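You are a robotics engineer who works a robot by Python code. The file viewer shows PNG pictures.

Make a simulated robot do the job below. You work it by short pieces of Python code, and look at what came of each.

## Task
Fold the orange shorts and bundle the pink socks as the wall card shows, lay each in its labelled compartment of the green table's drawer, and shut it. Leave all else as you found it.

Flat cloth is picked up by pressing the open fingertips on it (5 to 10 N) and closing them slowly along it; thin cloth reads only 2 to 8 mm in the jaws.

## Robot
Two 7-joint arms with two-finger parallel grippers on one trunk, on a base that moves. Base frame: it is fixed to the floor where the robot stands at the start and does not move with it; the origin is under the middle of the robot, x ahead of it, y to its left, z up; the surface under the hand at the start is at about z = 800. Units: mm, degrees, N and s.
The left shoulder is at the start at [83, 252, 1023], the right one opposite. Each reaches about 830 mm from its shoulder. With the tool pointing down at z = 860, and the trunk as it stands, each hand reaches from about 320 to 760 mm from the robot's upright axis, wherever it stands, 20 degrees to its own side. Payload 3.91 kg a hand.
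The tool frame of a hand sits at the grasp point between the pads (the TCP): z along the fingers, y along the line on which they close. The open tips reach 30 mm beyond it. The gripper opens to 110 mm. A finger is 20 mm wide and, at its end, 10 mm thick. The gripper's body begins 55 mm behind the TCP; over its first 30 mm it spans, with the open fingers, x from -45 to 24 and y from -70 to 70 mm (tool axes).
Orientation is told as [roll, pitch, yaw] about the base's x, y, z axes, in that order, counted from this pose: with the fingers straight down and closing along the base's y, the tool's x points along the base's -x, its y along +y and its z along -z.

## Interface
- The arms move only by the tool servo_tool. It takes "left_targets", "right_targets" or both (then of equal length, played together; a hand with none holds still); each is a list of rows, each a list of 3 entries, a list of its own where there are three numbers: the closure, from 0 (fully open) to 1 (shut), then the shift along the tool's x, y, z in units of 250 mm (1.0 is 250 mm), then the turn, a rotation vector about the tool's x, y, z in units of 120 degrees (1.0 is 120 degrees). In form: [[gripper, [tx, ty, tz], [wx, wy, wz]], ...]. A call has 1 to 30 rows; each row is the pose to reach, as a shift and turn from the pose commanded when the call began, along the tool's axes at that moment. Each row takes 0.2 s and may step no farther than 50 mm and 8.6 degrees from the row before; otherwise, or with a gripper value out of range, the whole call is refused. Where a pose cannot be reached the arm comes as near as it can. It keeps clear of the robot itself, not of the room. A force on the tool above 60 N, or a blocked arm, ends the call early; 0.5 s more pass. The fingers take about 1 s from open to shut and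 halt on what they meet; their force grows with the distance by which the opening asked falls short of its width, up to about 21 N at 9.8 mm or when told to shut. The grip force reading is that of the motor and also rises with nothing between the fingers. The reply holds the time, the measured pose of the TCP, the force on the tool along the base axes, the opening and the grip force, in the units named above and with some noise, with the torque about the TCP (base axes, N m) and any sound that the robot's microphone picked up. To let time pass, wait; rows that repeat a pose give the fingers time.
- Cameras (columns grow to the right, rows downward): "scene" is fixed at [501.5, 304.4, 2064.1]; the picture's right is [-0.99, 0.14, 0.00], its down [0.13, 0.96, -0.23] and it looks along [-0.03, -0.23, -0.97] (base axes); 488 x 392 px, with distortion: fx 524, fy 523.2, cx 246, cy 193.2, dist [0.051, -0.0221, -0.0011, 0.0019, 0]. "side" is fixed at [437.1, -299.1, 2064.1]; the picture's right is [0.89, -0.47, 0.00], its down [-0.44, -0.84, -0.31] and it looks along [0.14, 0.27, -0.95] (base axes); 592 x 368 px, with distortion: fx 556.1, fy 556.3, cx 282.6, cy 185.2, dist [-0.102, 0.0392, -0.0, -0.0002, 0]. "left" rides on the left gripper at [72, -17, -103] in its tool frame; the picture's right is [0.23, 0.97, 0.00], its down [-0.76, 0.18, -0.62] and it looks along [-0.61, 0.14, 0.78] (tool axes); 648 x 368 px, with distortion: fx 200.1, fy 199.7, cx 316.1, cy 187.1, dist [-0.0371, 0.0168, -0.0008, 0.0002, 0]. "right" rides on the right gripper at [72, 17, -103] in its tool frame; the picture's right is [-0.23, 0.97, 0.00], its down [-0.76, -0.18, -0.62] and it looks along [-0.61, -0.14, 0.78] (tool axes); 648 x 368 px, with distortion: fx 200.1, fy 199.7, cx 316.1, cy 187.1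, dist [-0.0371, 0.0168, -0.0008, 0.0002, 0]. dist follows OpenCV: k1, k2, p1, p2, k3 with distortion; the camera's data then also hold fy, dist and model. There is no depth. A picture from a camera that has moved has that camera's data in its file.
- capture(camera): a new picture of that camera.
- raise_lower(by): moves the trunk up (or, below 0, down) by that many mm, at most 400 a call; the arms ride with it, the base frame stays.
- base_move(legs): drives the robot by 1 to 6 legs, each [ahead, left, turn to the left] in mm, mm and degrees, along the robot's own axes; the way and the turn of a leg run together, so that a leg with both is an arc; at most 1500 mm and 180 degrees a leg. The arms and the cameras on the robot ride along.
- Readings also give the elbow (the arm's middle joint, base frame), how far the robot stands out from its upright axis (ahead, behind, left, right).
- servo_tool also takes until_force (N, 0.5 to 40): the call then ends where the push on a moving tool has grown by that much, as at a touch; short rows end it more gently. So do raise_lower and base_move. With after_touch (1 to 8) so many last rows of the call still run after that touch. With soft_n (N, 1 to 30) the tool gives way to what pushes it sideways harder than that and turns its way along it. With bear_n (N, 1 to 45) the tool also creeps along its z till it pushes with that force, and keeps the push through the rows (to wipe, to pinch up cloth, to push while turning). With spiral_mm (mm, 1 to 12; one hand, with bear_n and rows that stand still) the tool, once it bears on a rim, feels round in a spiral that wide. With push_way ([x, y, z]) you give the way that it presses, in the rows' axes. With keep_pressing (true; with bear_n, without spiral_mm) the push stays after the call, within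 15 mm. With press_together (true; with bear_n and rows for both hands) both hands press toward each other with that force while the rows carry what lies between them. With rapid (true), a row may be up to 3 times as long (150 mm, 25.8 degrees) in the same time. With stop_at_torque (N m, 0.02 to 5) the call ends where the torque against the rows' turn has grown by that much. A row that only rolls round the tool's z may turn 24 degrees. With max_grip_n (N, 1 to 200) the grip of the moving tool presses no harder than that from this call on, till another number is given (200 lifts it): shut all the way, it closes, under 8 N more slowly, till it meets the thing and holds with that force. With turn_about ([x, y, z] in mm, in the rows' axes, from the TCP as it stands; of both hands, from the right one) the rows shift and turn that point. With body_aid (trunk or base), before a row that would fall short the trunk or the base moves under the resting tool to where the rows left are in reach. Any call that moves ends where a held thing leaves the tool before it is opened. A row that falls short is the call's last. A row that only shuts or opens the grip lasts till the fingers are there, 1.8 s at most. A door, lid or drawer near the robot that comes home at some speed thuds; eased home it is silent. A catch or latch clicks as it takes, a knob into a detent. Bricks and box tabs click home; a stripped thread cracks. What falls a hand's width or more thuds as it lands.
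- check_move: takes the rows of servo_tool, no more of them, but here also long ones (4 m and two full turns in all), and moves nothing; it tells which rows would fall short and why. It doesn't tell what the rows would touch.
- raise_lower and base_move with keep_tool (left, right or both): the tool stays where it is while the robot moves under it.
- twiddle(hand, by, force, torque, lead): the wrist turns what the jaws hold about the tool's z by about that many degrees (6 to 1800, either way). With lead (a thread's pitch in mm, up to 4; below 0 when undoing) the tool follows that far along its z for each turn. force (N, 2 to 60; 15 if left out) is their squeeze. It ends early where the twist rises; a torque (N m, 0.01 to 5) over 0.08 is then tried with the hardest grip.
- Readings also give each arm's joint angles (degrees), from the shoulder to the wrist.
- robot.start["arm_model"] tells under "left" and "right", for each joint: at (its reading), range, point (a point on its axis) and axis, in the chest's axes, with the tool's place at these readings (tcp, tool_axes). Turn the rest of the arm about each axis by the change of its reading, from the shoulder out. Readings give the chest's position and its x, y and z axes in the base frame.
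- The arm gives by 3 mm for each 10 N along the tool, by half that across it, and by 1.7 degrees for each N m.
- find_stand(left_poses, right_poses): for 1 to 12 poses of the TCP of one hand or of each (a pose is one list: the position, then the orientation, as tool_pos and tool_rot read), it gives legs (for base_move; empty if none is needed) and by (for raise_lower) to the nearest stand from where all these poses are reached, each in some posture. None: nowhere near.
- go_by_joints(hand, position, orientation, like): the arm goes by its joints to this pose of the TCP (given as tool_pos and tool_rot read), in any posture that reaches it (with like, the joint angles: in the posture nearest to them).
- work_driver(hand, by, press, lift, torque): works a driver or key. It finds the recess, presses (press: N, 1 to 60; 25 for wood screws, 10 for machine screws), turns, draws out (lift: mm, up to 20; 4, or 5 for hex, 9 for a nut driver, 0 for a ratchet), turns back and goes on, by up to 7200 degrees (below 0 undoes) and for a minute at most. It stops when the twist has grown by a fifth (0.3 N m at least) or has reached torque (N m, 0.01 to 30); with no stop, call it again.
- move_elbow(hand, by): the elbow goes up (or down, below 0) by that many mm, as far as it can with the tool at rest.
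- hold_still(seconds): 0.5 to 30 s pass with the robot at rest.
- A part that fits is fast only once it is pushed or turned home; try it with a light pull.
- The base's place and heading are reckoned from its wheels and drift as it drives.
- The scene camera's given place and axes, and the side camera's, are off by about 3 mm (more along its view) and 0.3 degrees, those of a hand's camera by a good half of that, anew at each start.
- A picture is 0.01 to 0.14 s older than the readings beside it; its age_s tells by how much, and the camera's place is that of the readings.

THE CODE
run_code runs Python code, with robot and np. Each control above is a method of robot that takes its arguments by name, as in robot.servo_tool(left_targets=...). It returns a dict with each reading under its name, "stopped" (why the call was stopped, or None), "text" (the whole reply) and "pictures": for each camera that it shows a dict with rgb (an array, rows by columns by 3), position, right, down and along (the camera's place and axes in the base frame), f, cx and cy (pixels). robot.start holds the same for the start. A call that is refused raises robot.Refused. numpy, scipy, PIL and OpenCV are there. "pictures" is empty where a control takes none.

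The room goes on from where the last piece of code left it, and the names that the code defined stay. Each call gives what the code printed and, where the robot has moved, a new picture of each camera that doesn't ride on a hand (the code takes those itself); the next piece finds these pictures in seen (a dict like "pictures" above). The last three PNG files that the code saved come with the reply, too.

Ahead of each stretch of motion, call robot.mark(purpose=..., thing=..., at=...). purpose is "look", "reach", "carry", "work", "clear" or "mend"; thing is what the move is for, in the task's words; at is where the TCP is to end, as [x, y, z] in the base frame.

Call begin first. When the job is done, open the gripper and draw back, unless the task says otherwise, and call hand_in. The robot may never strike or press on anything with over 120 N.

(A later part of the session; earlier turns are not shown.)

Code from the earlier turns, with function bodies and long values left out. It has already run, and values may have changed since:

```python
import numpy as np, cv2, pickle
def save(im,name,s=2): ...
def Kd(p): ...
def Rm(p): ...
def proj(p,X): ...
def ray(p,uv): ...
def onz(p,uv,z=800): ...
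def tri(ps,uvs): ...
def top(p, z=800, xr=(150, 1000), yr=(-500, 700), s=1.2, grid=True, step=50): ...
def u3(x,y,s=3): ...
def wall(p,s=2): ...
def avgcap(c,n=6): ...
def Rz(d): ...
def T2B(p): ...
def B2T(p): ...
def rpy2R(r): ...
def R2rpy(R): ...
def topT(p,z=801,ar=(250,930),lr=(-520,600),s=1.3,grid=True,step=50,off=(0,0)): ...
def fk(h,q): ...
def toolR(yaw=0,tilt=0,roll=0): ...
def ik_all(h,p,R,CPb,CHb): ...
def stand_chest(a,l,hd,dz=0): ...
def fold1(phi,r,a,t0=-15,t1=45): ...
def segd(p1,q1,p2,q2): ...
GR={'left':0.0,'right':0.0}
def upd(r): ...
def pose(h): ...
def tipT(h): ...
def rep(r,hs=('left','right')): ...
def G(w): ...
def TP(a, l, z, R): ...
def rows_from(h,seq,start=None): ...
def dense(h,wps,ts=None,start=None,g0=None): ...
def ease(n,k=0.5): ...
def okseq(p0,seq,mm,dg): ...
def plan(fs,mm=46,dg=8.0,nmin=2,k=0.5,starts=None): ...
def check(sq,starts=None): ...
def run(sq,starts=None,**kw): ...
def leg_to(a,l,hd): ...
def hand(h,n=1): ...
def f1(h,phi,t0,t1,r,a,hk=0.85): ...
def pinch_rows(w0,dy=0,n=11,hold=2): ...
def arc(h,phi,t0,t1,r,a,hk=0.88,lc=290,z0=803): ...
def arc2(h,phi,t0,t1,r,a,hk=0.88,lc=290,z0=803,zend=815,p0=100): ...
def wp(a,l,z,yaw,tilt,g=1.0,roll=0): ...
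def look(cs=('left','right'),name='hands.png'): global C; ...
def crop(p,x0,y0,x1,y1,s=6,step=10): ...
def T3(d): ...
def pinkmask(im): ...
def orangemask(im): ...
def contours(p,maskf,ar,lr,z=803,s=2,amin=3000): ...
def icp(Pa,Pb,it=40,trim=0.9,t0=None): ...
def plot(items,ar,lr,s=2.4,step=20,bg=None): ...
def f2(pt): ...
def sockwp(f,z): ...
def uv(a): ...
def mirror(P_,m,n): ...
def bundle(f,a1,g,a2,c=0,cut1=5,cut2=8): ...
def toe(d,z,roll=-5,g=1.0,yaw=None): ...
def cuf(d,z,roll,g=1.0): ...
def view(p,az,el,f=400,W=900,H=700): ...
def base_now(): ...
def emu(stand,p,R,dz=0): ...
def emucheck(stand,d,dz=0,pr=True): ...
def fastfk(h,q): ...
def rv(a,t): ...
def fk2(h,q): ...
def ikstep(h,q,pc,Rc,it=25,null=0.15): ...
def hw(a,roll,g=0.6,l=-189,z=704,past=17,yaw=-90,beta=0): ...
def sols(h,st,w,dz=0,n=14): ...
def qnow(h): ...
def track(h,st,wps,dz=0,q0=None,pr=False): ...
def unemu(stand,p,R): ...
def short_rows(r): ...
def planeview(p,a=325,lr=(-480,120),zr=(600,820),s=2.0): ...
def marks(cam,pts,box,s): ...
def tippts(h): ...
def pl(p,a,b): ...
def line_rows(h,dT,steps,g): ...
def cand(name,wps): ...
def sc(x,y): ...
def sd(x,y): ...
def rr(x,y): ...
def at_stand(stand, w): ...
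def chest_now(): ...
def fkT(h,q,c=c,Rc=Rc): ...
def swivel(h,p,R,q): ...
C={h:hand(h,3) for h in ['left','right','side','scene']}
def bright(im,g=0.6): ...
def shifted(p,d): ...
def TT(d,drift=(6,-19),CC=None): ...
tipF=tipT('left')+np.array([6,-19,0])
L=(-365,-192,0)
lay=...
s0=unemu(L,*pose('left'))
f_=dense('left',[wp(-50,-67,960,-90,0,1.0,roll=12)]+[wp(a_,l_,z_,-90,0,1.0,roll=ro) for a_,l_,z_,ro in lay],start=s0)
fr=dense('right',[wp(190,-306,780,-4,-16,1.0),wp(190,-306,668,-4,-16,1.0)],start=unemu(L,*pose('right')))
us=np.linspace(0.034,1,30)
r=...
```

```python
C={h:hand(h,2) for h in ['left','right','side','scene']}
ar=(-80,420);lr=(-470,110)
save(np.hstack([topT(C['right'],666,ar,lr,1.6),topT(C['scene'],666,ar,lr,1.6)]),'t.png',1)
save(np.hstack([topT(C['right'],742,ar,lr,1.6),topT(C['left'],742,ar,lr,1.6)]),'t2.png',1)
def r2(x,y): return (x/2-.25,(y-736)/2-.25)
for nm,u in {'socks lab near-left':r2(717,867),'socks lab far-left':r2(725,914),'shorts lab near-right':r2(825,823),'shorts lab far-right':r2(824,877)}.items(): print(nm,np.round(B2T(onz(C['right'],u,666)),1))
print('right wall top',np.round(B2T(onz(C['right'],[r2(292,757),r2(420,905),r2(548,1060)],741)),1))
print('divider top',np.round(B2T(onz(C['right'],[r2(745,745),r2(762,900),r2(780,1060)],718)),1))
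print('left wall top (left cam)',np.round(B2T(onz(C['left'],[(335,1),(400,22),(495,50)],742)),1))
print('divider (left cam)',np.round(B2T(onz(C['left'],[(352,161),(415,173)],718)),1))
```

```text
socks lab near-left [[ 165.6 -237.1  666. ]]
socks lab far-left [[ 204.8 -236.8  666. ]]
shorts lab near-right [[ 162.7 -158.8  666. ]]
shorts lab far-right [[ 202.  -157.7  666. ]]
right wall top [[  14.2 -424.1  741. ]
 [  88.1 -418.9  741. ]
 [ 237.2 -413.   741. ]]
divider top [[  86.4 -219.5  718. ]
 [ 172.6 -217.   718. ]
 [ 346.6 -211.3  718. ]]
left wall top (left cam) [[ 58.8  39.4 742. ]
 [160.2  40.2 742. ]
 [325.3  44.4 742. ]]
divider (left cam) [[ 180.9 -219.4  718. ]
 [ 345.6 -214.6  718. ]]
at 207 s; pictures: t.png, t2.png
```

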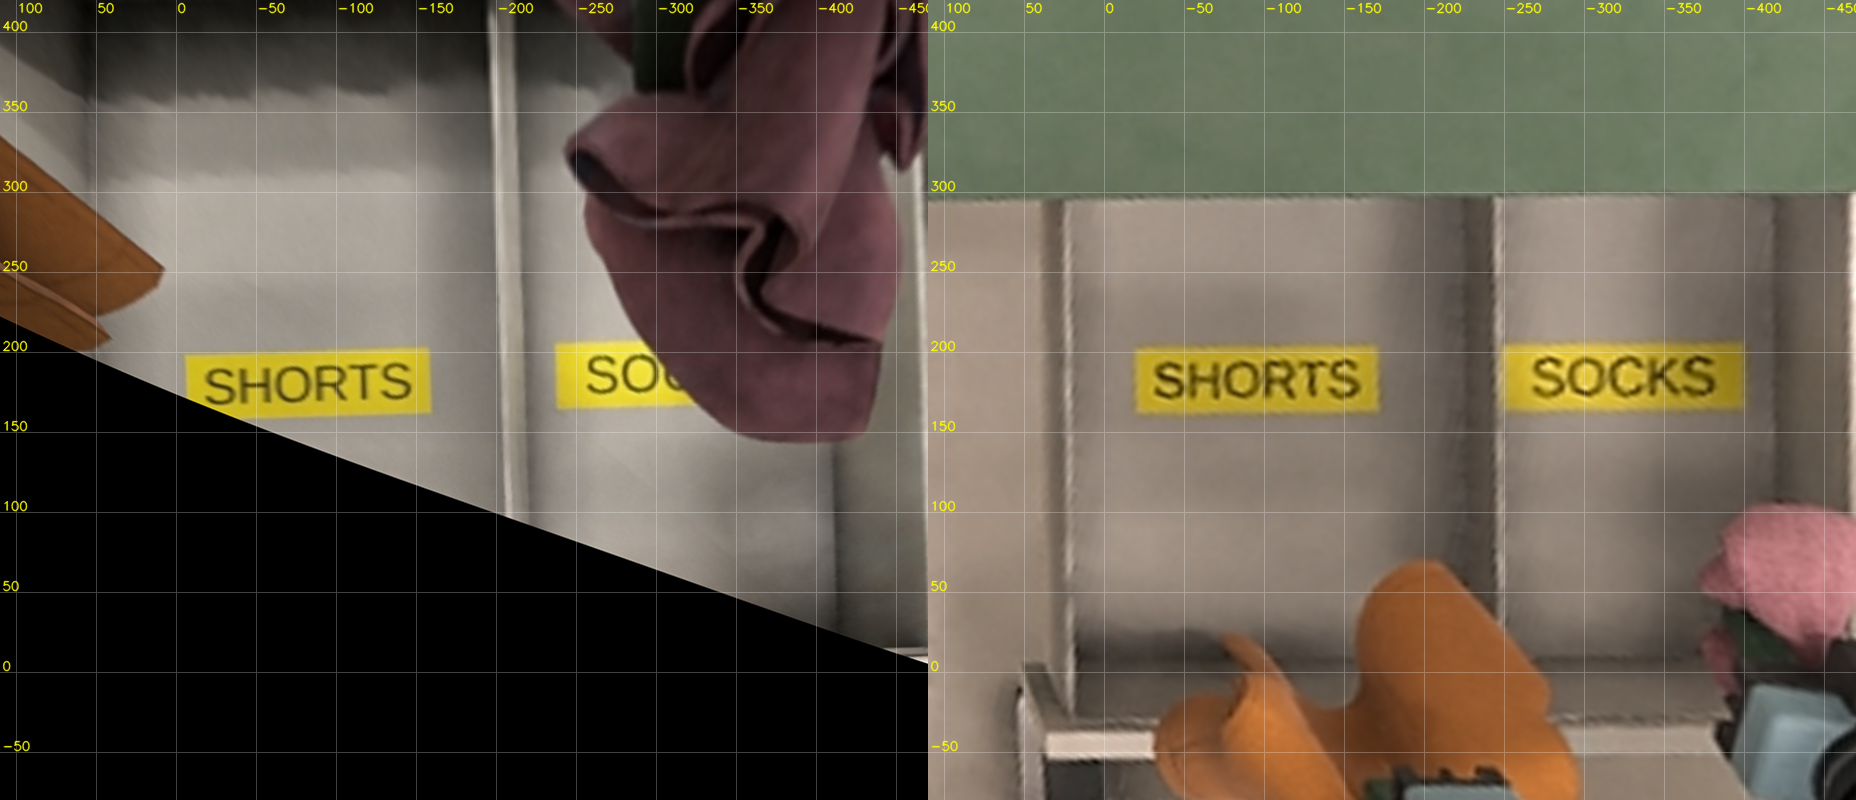

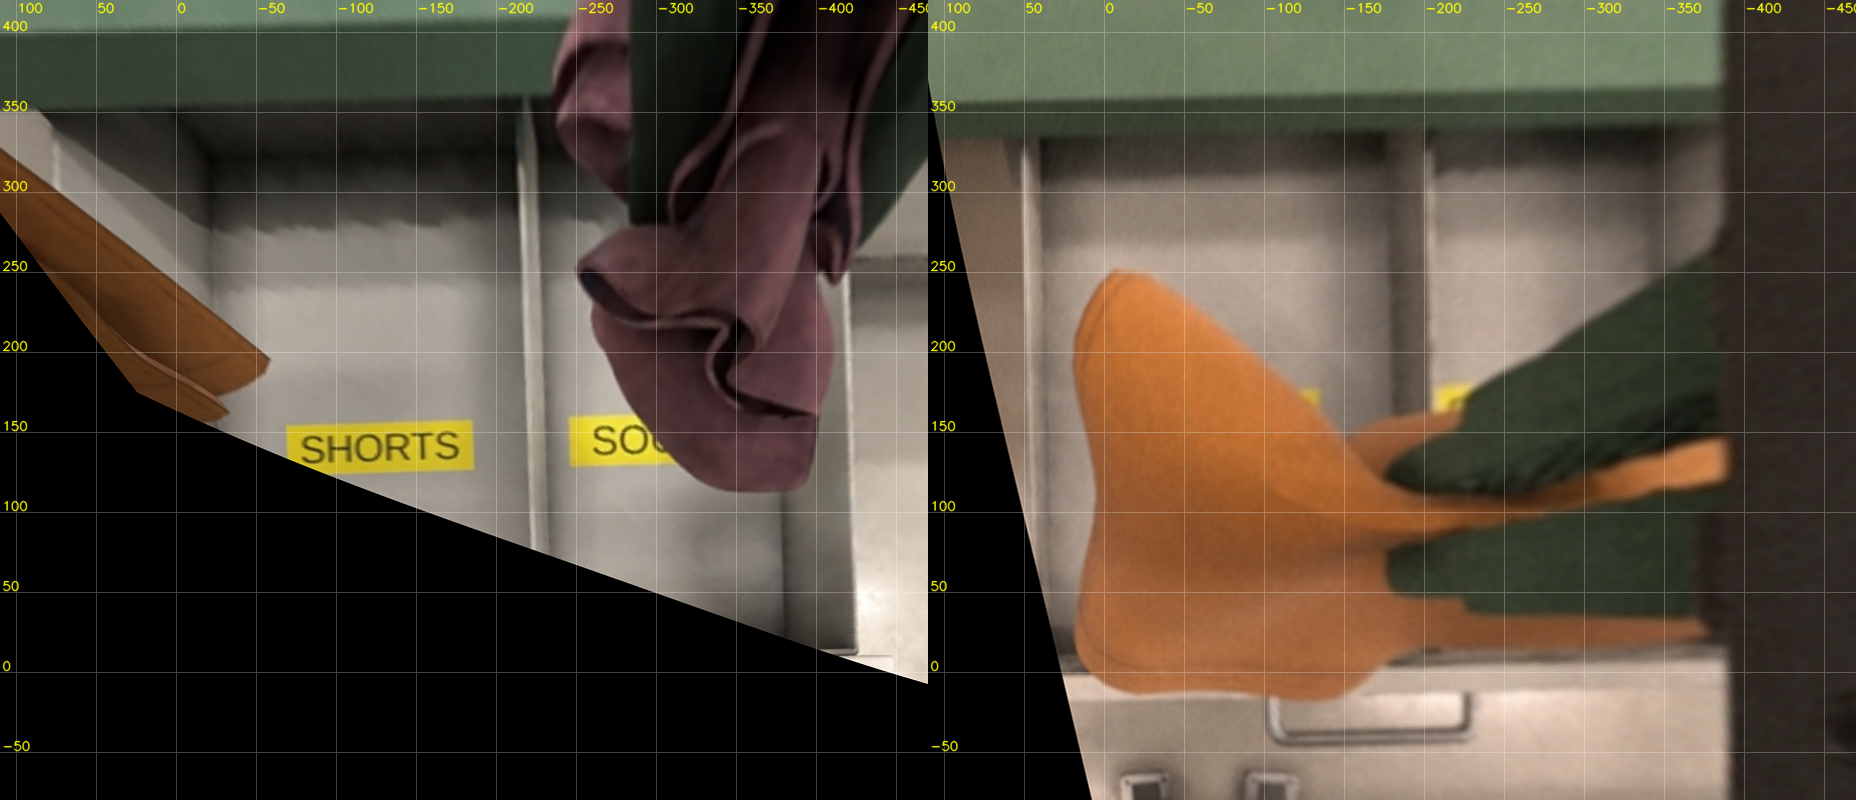

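```python
eR=wp(188,-315,678,-1,-16,1.0)
eL=wp(-100,-82,935,-89,0,1.0,roll=20)
sq=plan({'right':dense('right',[wp(175,-314,790,-2,-16,1.0),eR]),'left':dense('left',[eL])},mm=22)
r=check(sq)
if 'short' not in r['text']:
    robot.mark(purpose='carry',thing='pink socks',at=[float(v) for v in wp(188,-315,669,-1,-16)[0]])
    r=run(sq)
    if r['stopped'] is None:
        r=robot.servo_tool(right_targets=line_rows('right',[0,0,-1],[2,4,6,8,10,12,14,16,18],1.0),until_force=2.0); rep(r,['right'])
look()
```

```text
check 12 rows: every row is in reach
t 209.9 stopped None base [-340.9, -236.6, 6.4]
  right tipT [ 188.1 -314.5  678.2] rot [0.1, -16.2, 5.6] F [-0.1, 0.0, 0.7] w 18.8 gf 10.5 q [114.1, 31.4, -100.2, 102.9, -118.7, 73.2, -100.9] el [  17. -593.  965.]
  left tipT [-99.6 -81.3 935.1] rot [-19.7, -0.1, -82.3] F [-0.4, -0.4, -1.1] w 7.6 gf 13.2 q [145.7, 35.5, -86.3, 132.6, 133.1, -87.0, 8.0] el [ -15.  229. 1130.]
   ["left joints allow a turn about the tool's z of: [200.0, -180.0]", "right joints allow a turn about the tool's z of: [310.0, -80.0]"]
t 211.6 stopped stopped in row 5 (right hand): the force on the tool changed by as much as was asked; the commanded pose now lies on the row's line, as far along as the tool got base [-340.9, -236.6, 6.4]
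  right tipT [ 188.3 -313.8  674.6] rot [0.1, -16.2, 5.6] F [0.1, 0.1, 2.3] w 19.0 gf 10.5 q [113.7, 31.2, -100.3, 102.6, -119.1, 73.0, -100.8] el [  17. -592.  963.]
   ["right joints allow a turn about the tool's z of: [310.0, -80.0]", "stopped in row 5 (right hand): the force on the tool changed by as much as was asked; the commanded pose now lies on the row's line, as far along as the tool got"]
at 212 s; pictures: scene, side, hands.png
```

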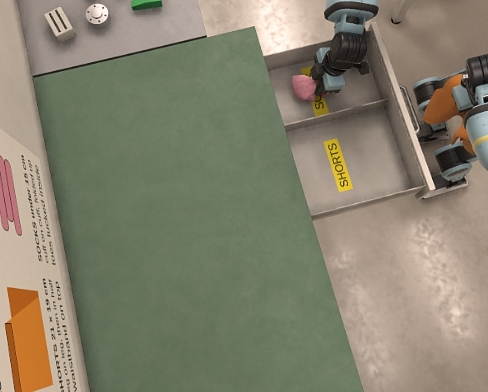

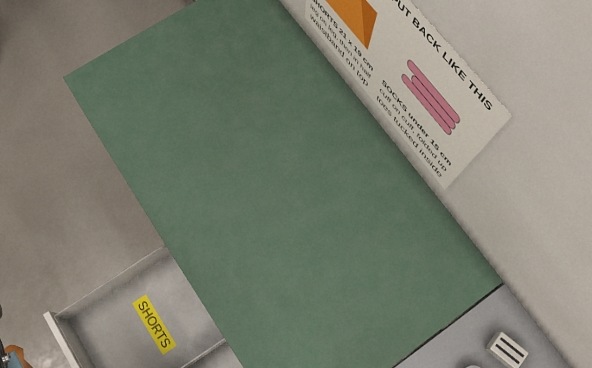

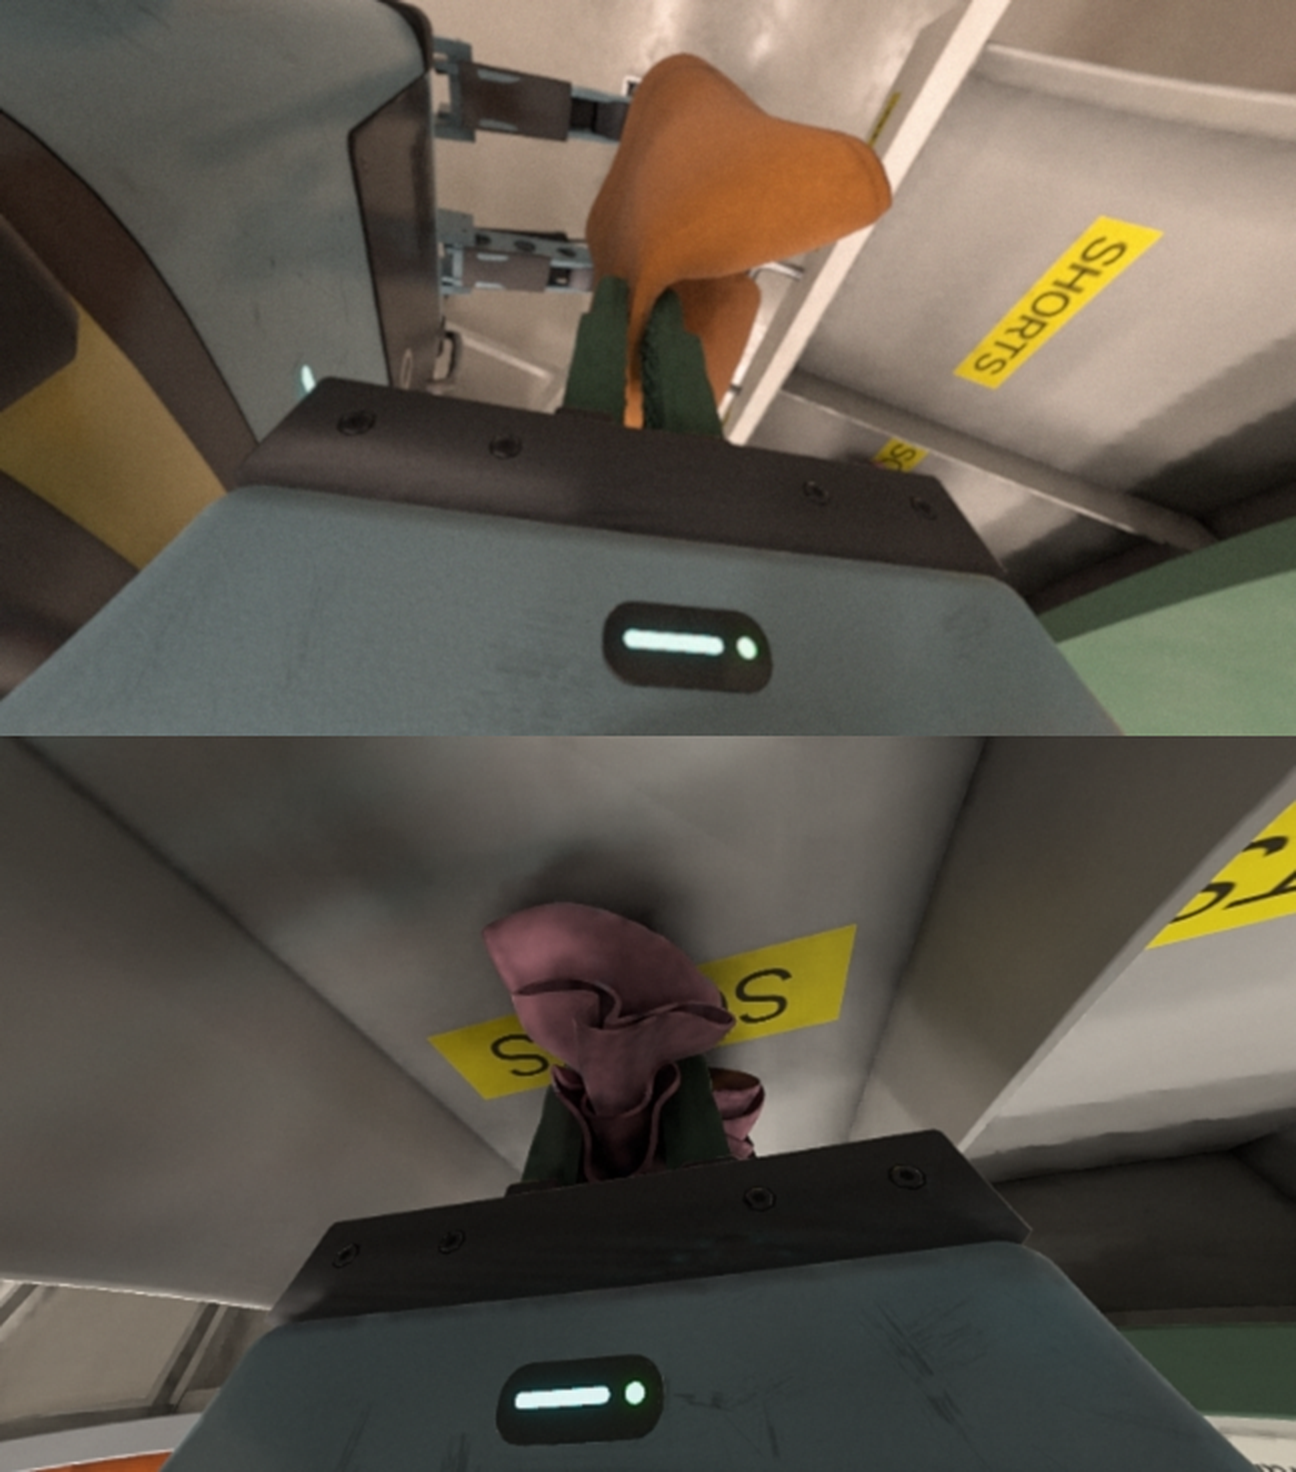

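```python
robot.mark(purpose='clear',thing='pink socks',at=[float(v) for v in wp(170,-330,850,-1,-16)[0]])
rows=[[G(w_),[0,0,0],[0,0,0]] for w_ in (22,28,35,43,52,62,72,82,92,101,108,108)]
r=robot.servo_tool(right_targets=rows,max_grip_n=200); GR['right']=G(108); rep(r,['right'])
look(('right',))
save(bright(C['right']['rgb'][30:260,190:450]),'hands.png',4)
save(bright(crop(C['scene'],270,40,370,130,8)),'c.png',1)
```

```text
t 216.7 stopped None base [-340.9, -236.6, 6.4]
  right tipT [ 188.  -314.7  674.3] rot [0.0, -16.2, 5.6] F [0.0, 0.0, 0.4] w 107.9 gf 0.0 q [113.7, 31.3, -100.3, 102.7, -119.1, 73.0, -100.8] el [  17. -592.  963.]
   ["right joints allow a turn about the tool's z of: [310.0, -80.0]"]
at 217 s; pictures: scene, side, hands.png, c.png
```

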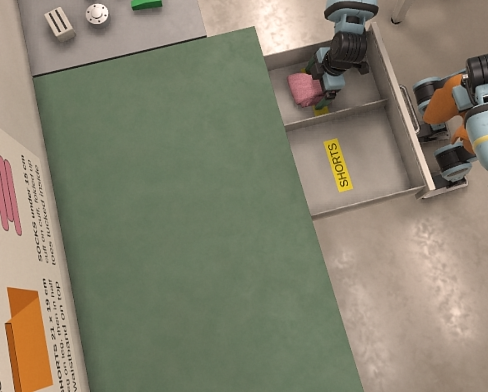

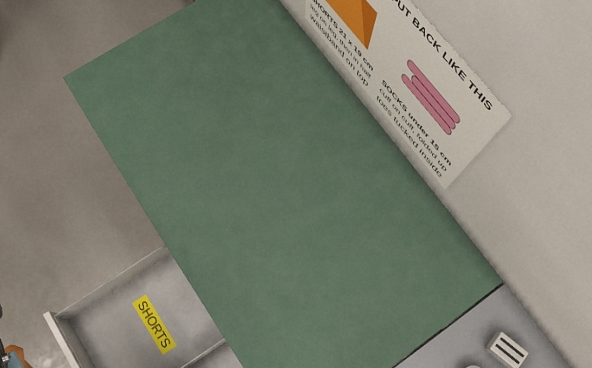

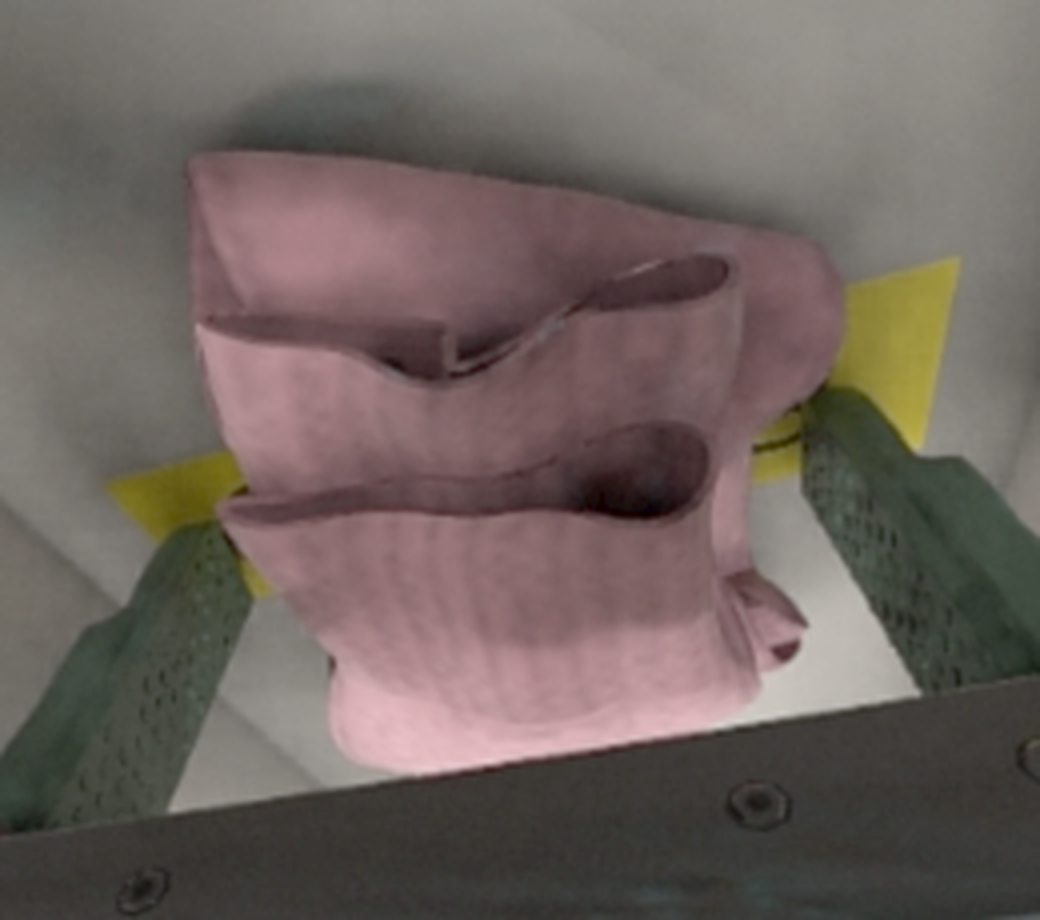

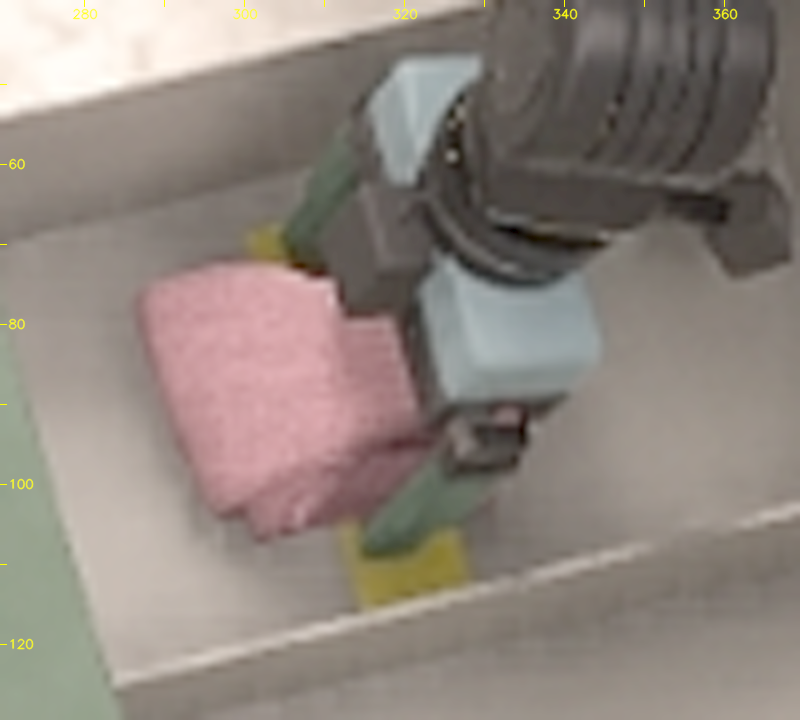

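```python
fR=dense('right',[wp(180,-315,740,-1,-16,G(108)),wp(140,-320,820,-1,-16,G(100)),wp(45,-330,895,-1,-16,G(60))],ts=[0,3,6,11])
fL=dense('left',[wp(-92,-82,885,-89,0,1.0,roll=22),wp(-35,-82,850,-89,0,1.0,roll=22),wp(25,-81,815,-89,0,1.0,roll=22)],ts=[0,3,6.5,11])
sq=plan({'right':fR,'left':fL},mm=26)
r=check(sq)
if 'short' not in r['text']:
    robot.mark(purpose='carry',thing='orange shorts',at=[float(v) for v in wp(180,-78,675,-89,0,roll=15)[0]])
    r=run(sq)
look()
save(bright(np.hstack([crop(C['scene'],270,40,470,220,5),crop(C['side'],0,188,180,368,5)])),'c.png',1)
```

```text
check 18 rows: every row is in reach
t 220.7 stopped None base [-340.9, -236.6, 6.4]
  right tipT [  45.5 -329.8  894.9] rot [0.2, -15.7, 5.1] F [0.1, 0.1, 0.3] w 60.2 gf 0.0 q [135.9, 40.3, -84.0, 135.3, -89.9, 94.9, -83.6] el [  -9. -637. 1082.]
  left tipT [ 24.7 -80.8 814.9] rot [-21.8, 0.1, -82.5] F [-1.2, -0.4, -1.0] w 7.6 gf 13.0 q [130.9, 32.3, -98.5, 111.3, 114.6, -87.9, -12.5] el [  14.  213. 1053.]
   ["left joints allow a turn about the tool's z of: [160.0, -210.0]", "right joints allow a turn about the tool's z of: [250.0, -80.0]"]
at 221 s; pictures: scene, side, hands.png, c.png
```

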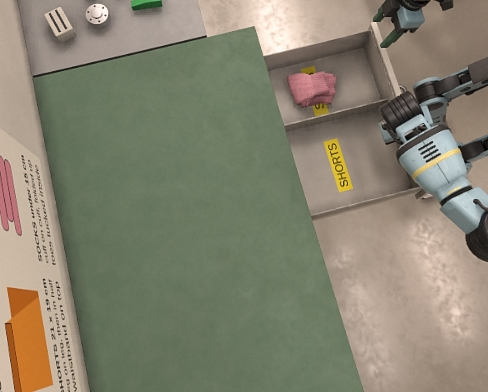

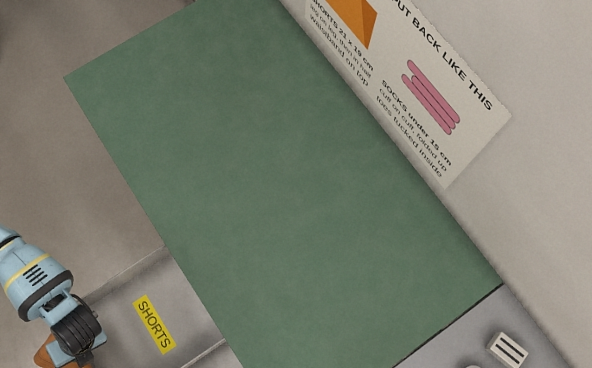

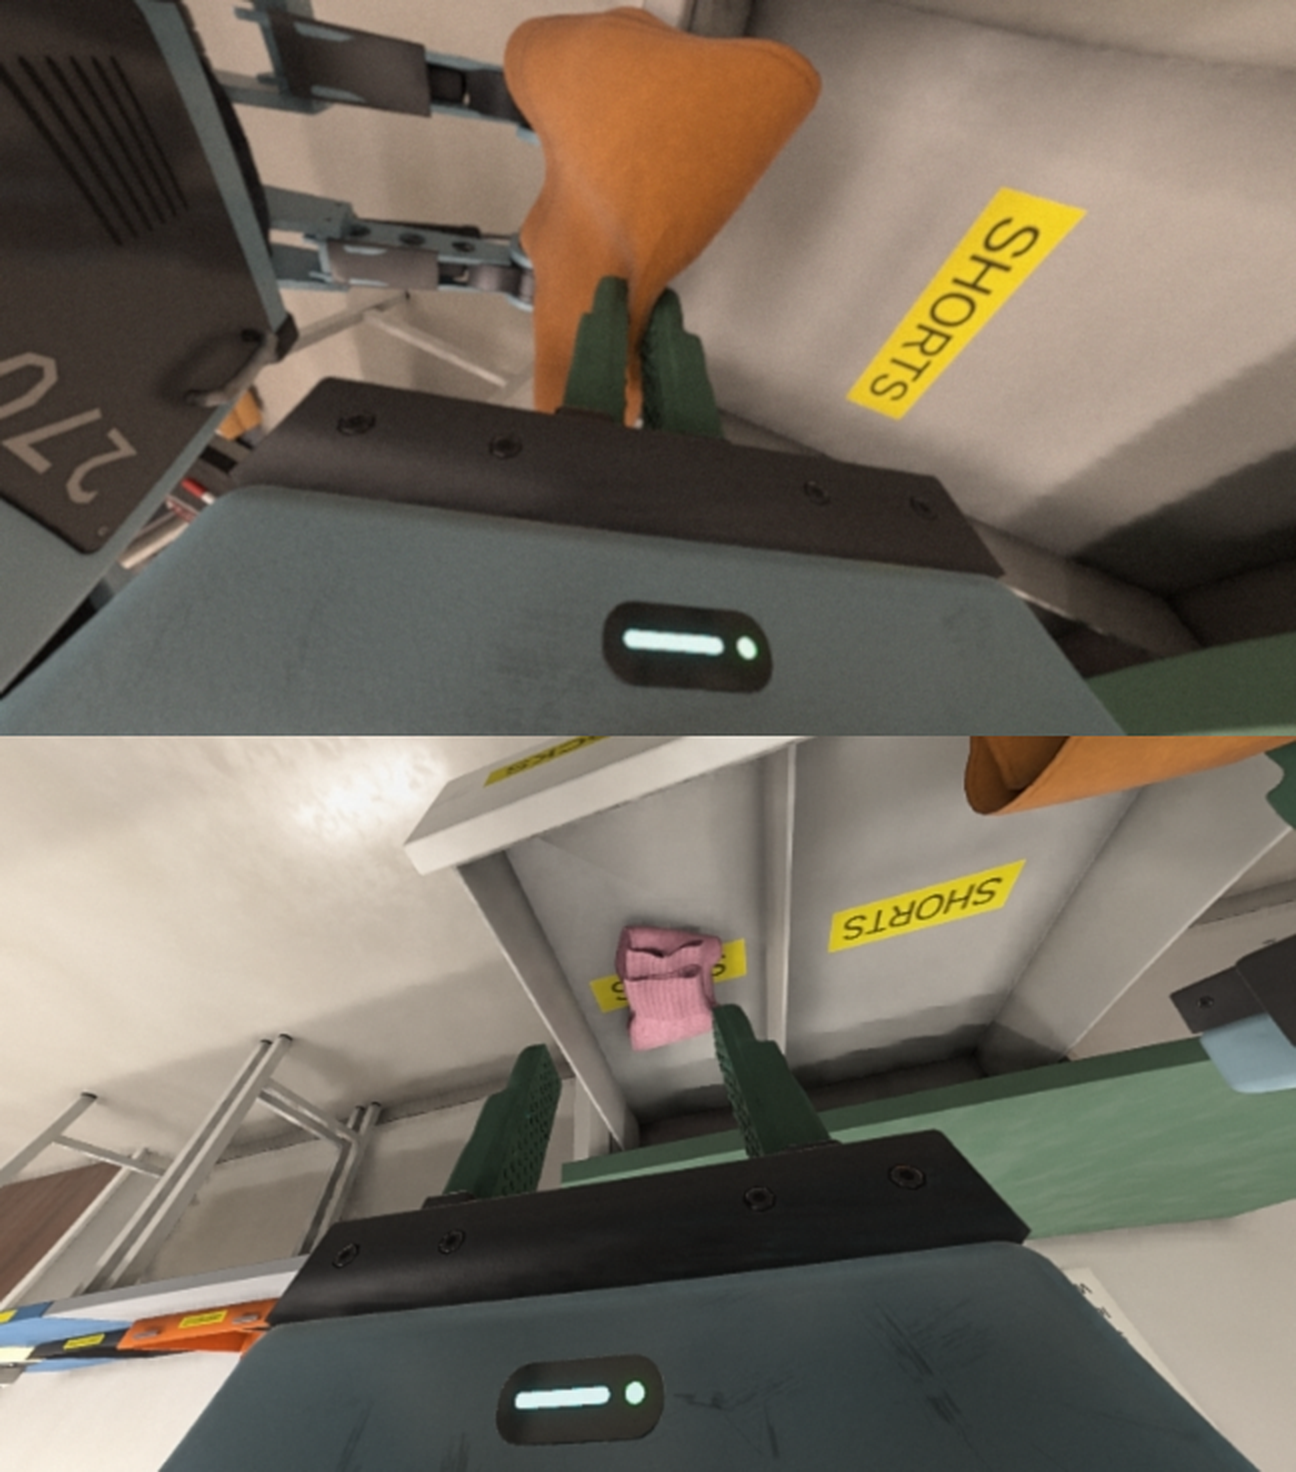

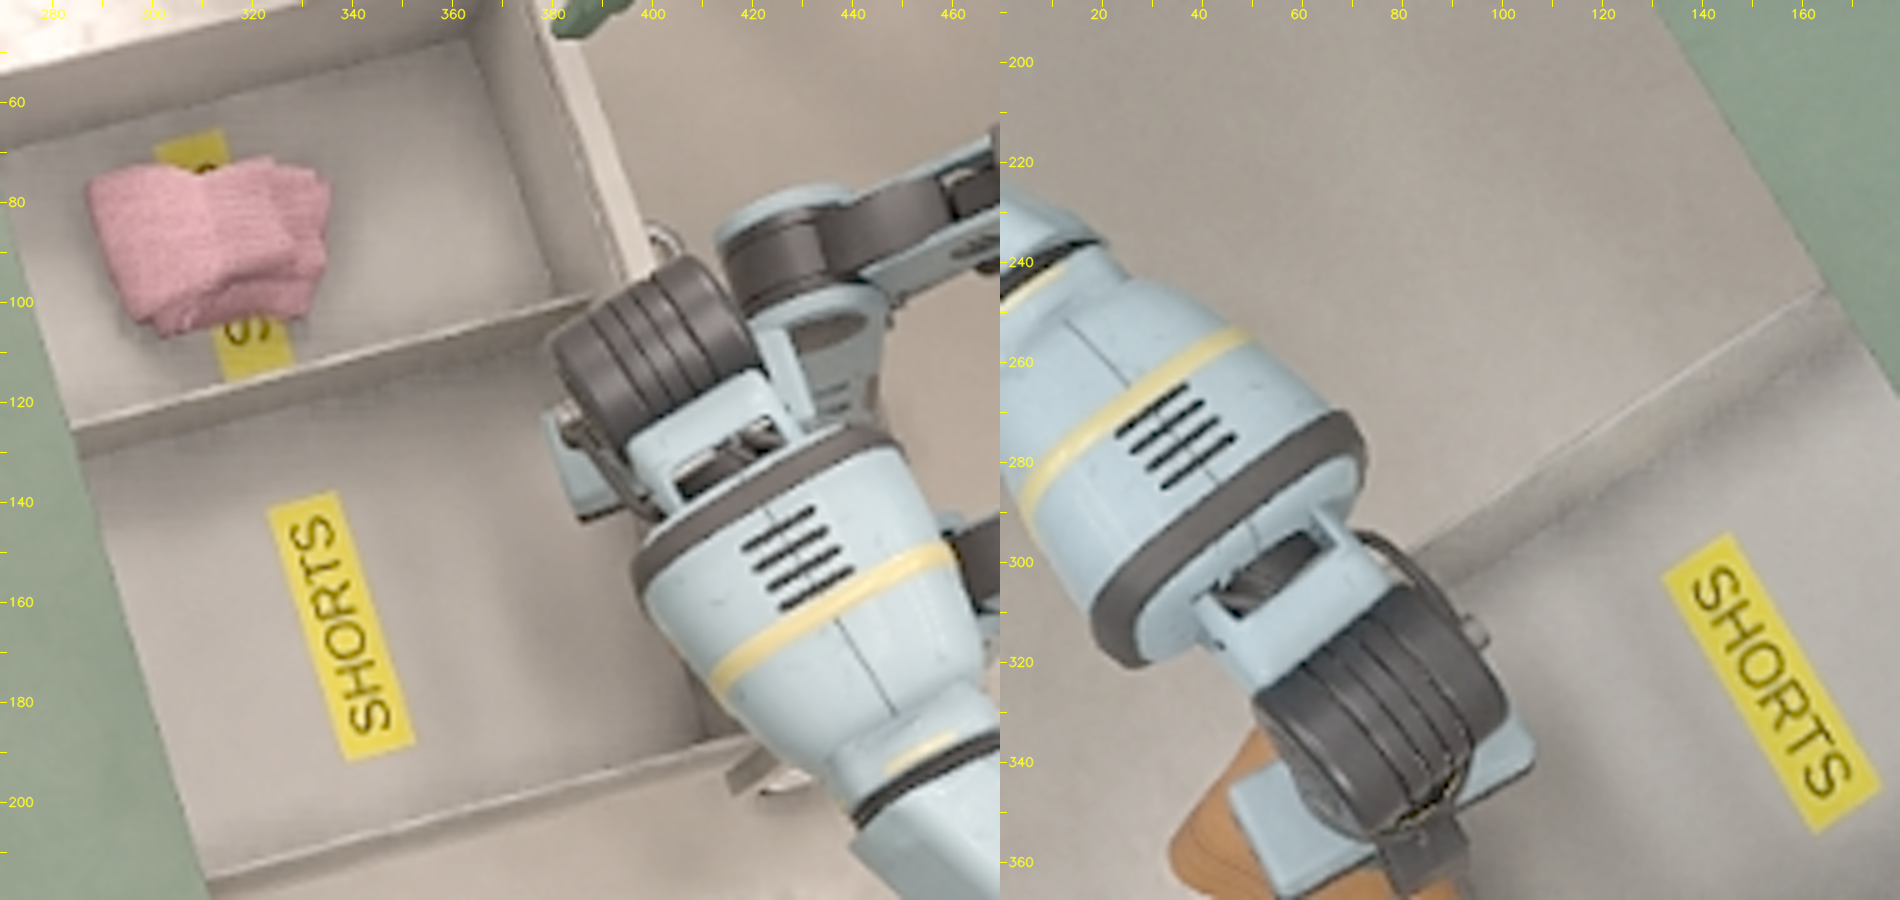

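```python
print(np.round(B2T(onz(C['left'],[(310,4),(255,25)],775))),np.round(B2T(onz(C['left'],[(405,38)],815))),np.round(B2T(onz(C['right'],[(487,30)],800))))
fL=dense('left',[wp(62,-80,780,-89,0,1.0,roll=22),wp(88,-80,752,-89,0,1.0,roll=21)])
sq=plan({'left':fL},mm=18)
r=check(sq)
if 'short' not in r['text']: r=run(sq)
look()
save(bright(np.hstack([crop(C['scene'],270,40,470,220,5),crop(C['side'],0,188,180,368,5)])),'c.png',1)
```

```text
[[-19.   3. 775.]
 [-61. -18. 775.]] [[ 52.  -1. 815.]] [[  36. -165.  800.]]
check 7 rows: every row is in reach
t 222.5 stopped None base [-340.9, -236.6, 6.4]
  left tipT [ 88.7 -80.1 751.5] rot [-21.3, -0.1, -82.6] F [0.0, 0.1, -0.6] w 7.4 gf 12.7 q [124.6, 27.6, -101.8, 95.6, 108.8, -86.5, -24.0] el [  26.  188. 1019.]
   ["left joints allow a turn about the tool's z of: [150.0, -220.0]"]
at 224 s; pictures: scene, side, hands.png, c.png
```

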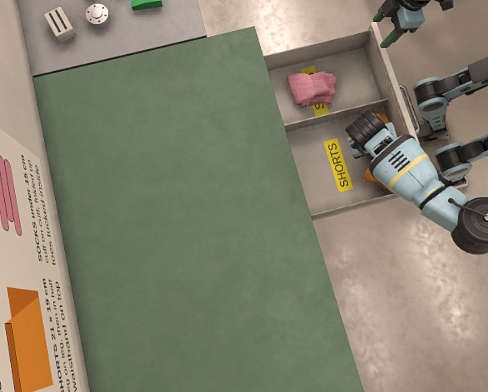

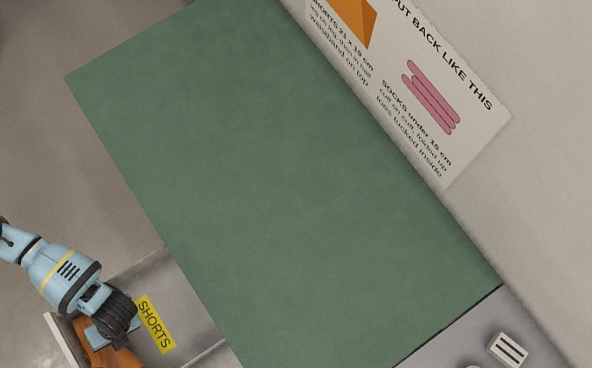

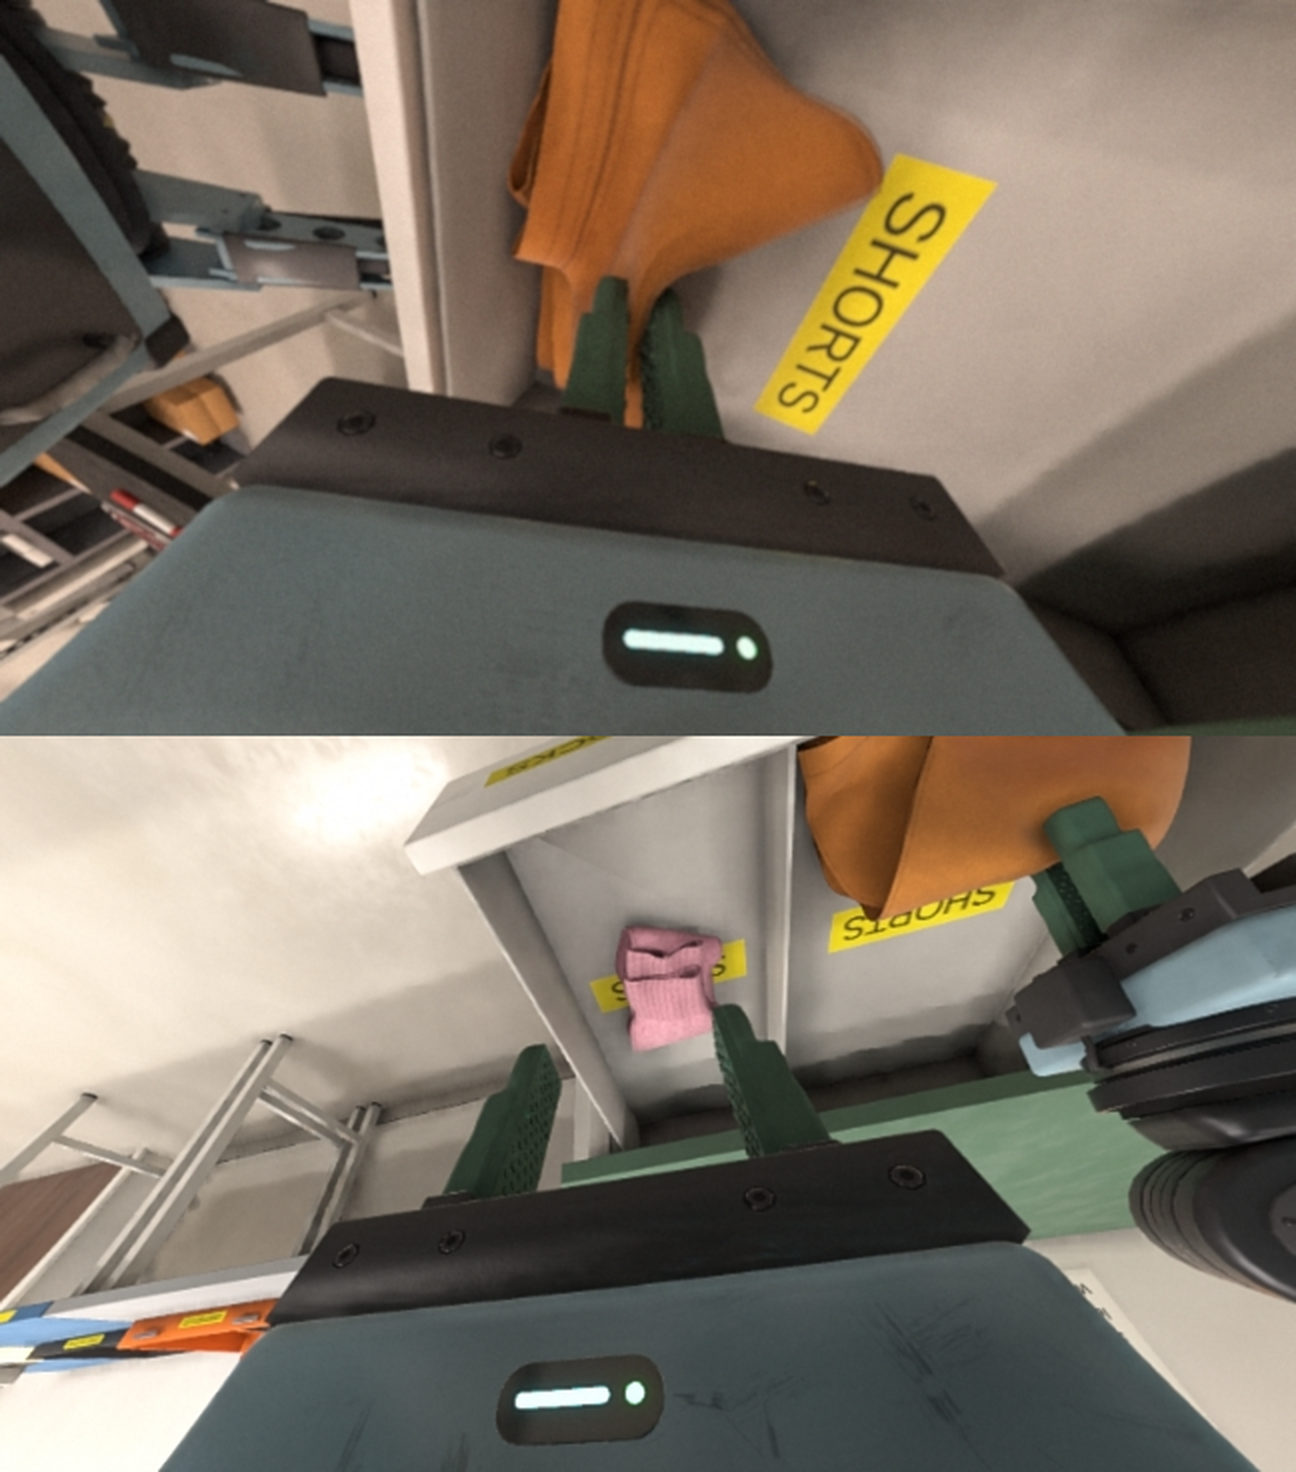

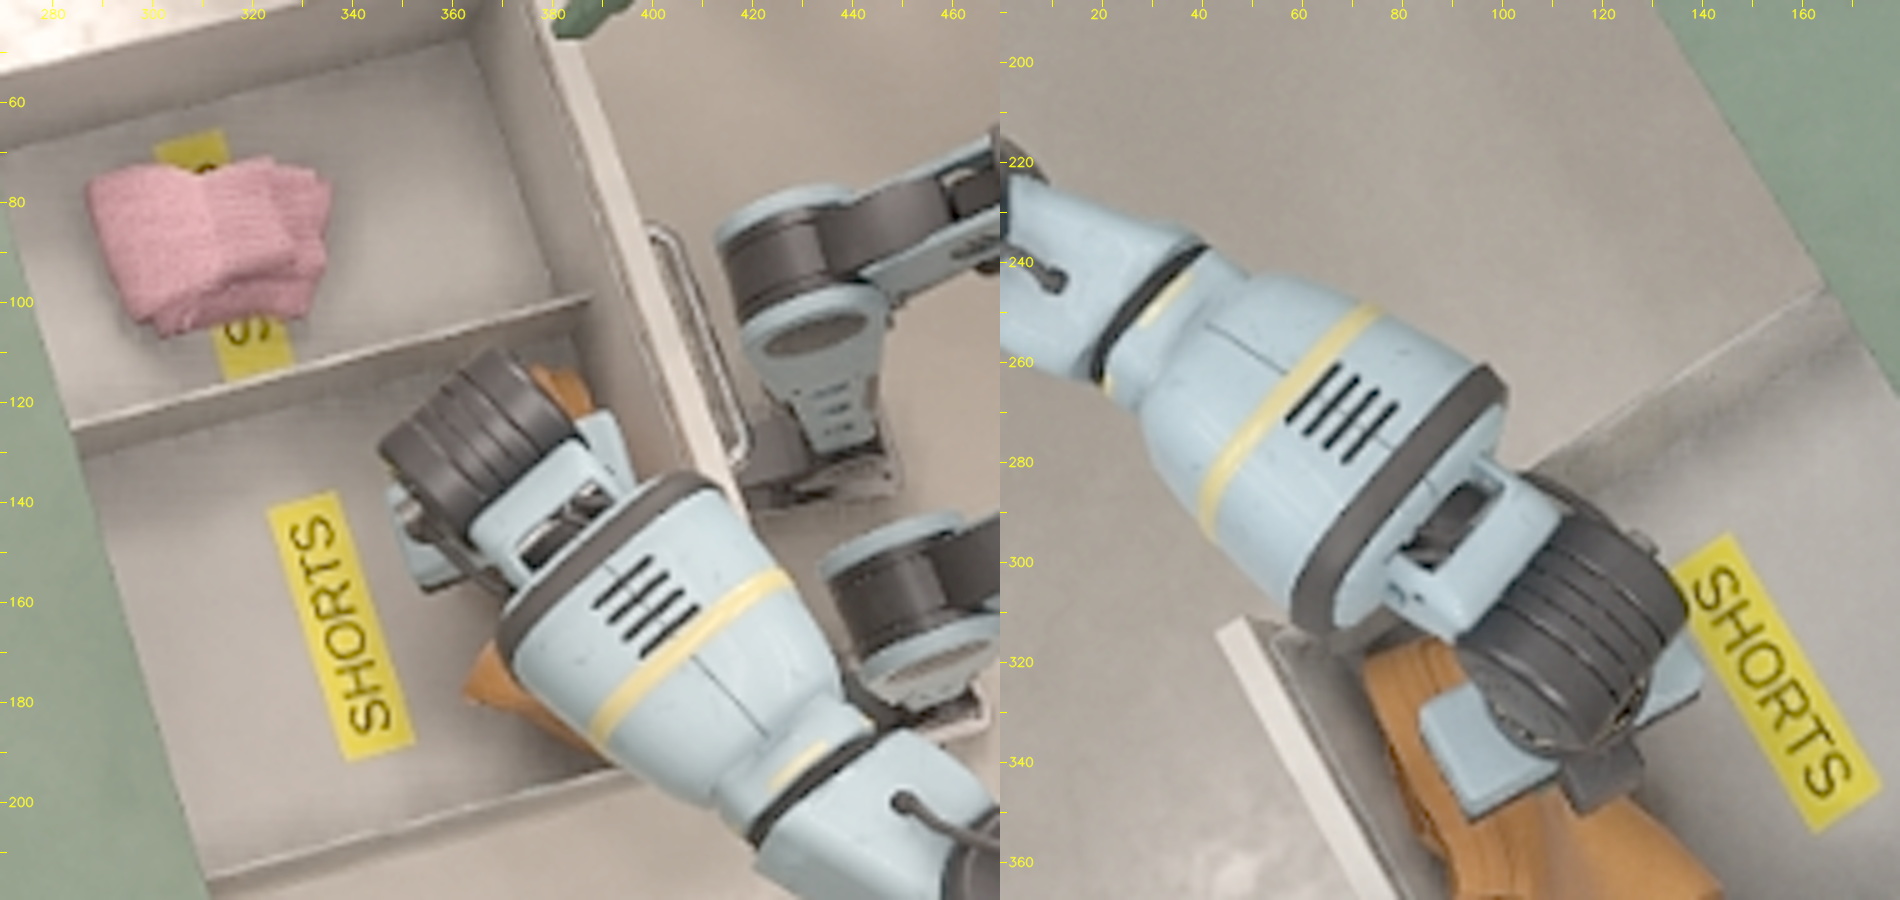

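```python
fL=dense('left',[wp(128,-80,728,-89,0,1.0,roll=20),wp(162,-79,702,-89,0,1.0,roll=18),wp(188,-78,686,-89,0,1.0,roll=16)])
sq=plan({'left':fL},mm=15)
r=check(sq)
if 'short' not in r['text']: r=run(sq)
look()
save(bright(np.hstack([crop(C['scene'],270,40,470,220,5),crop(C['side'],40,188,220,368,5)])),'c.png',1)
```

```text
check 10 rows: every row is in reach
t 225.9 stopped None base [-340.9, -236.6, 6.4]
  left tipT [188.1 -78.6 686.5] rot [-15.8, 0.0, -82.8] F [-0.6, -0.4, -0.2] w 7.6 gf 12.8 q [118.8, 18.1, -103.5, 69.6, 102.7, -83.8, -39.9] el [ 41. 135. 984.]
   ["left joints allow a turn about the tool's z of: [130.0, -220.0]"]
at 226 s; pictures: scene, side, hands.png, c.png
```

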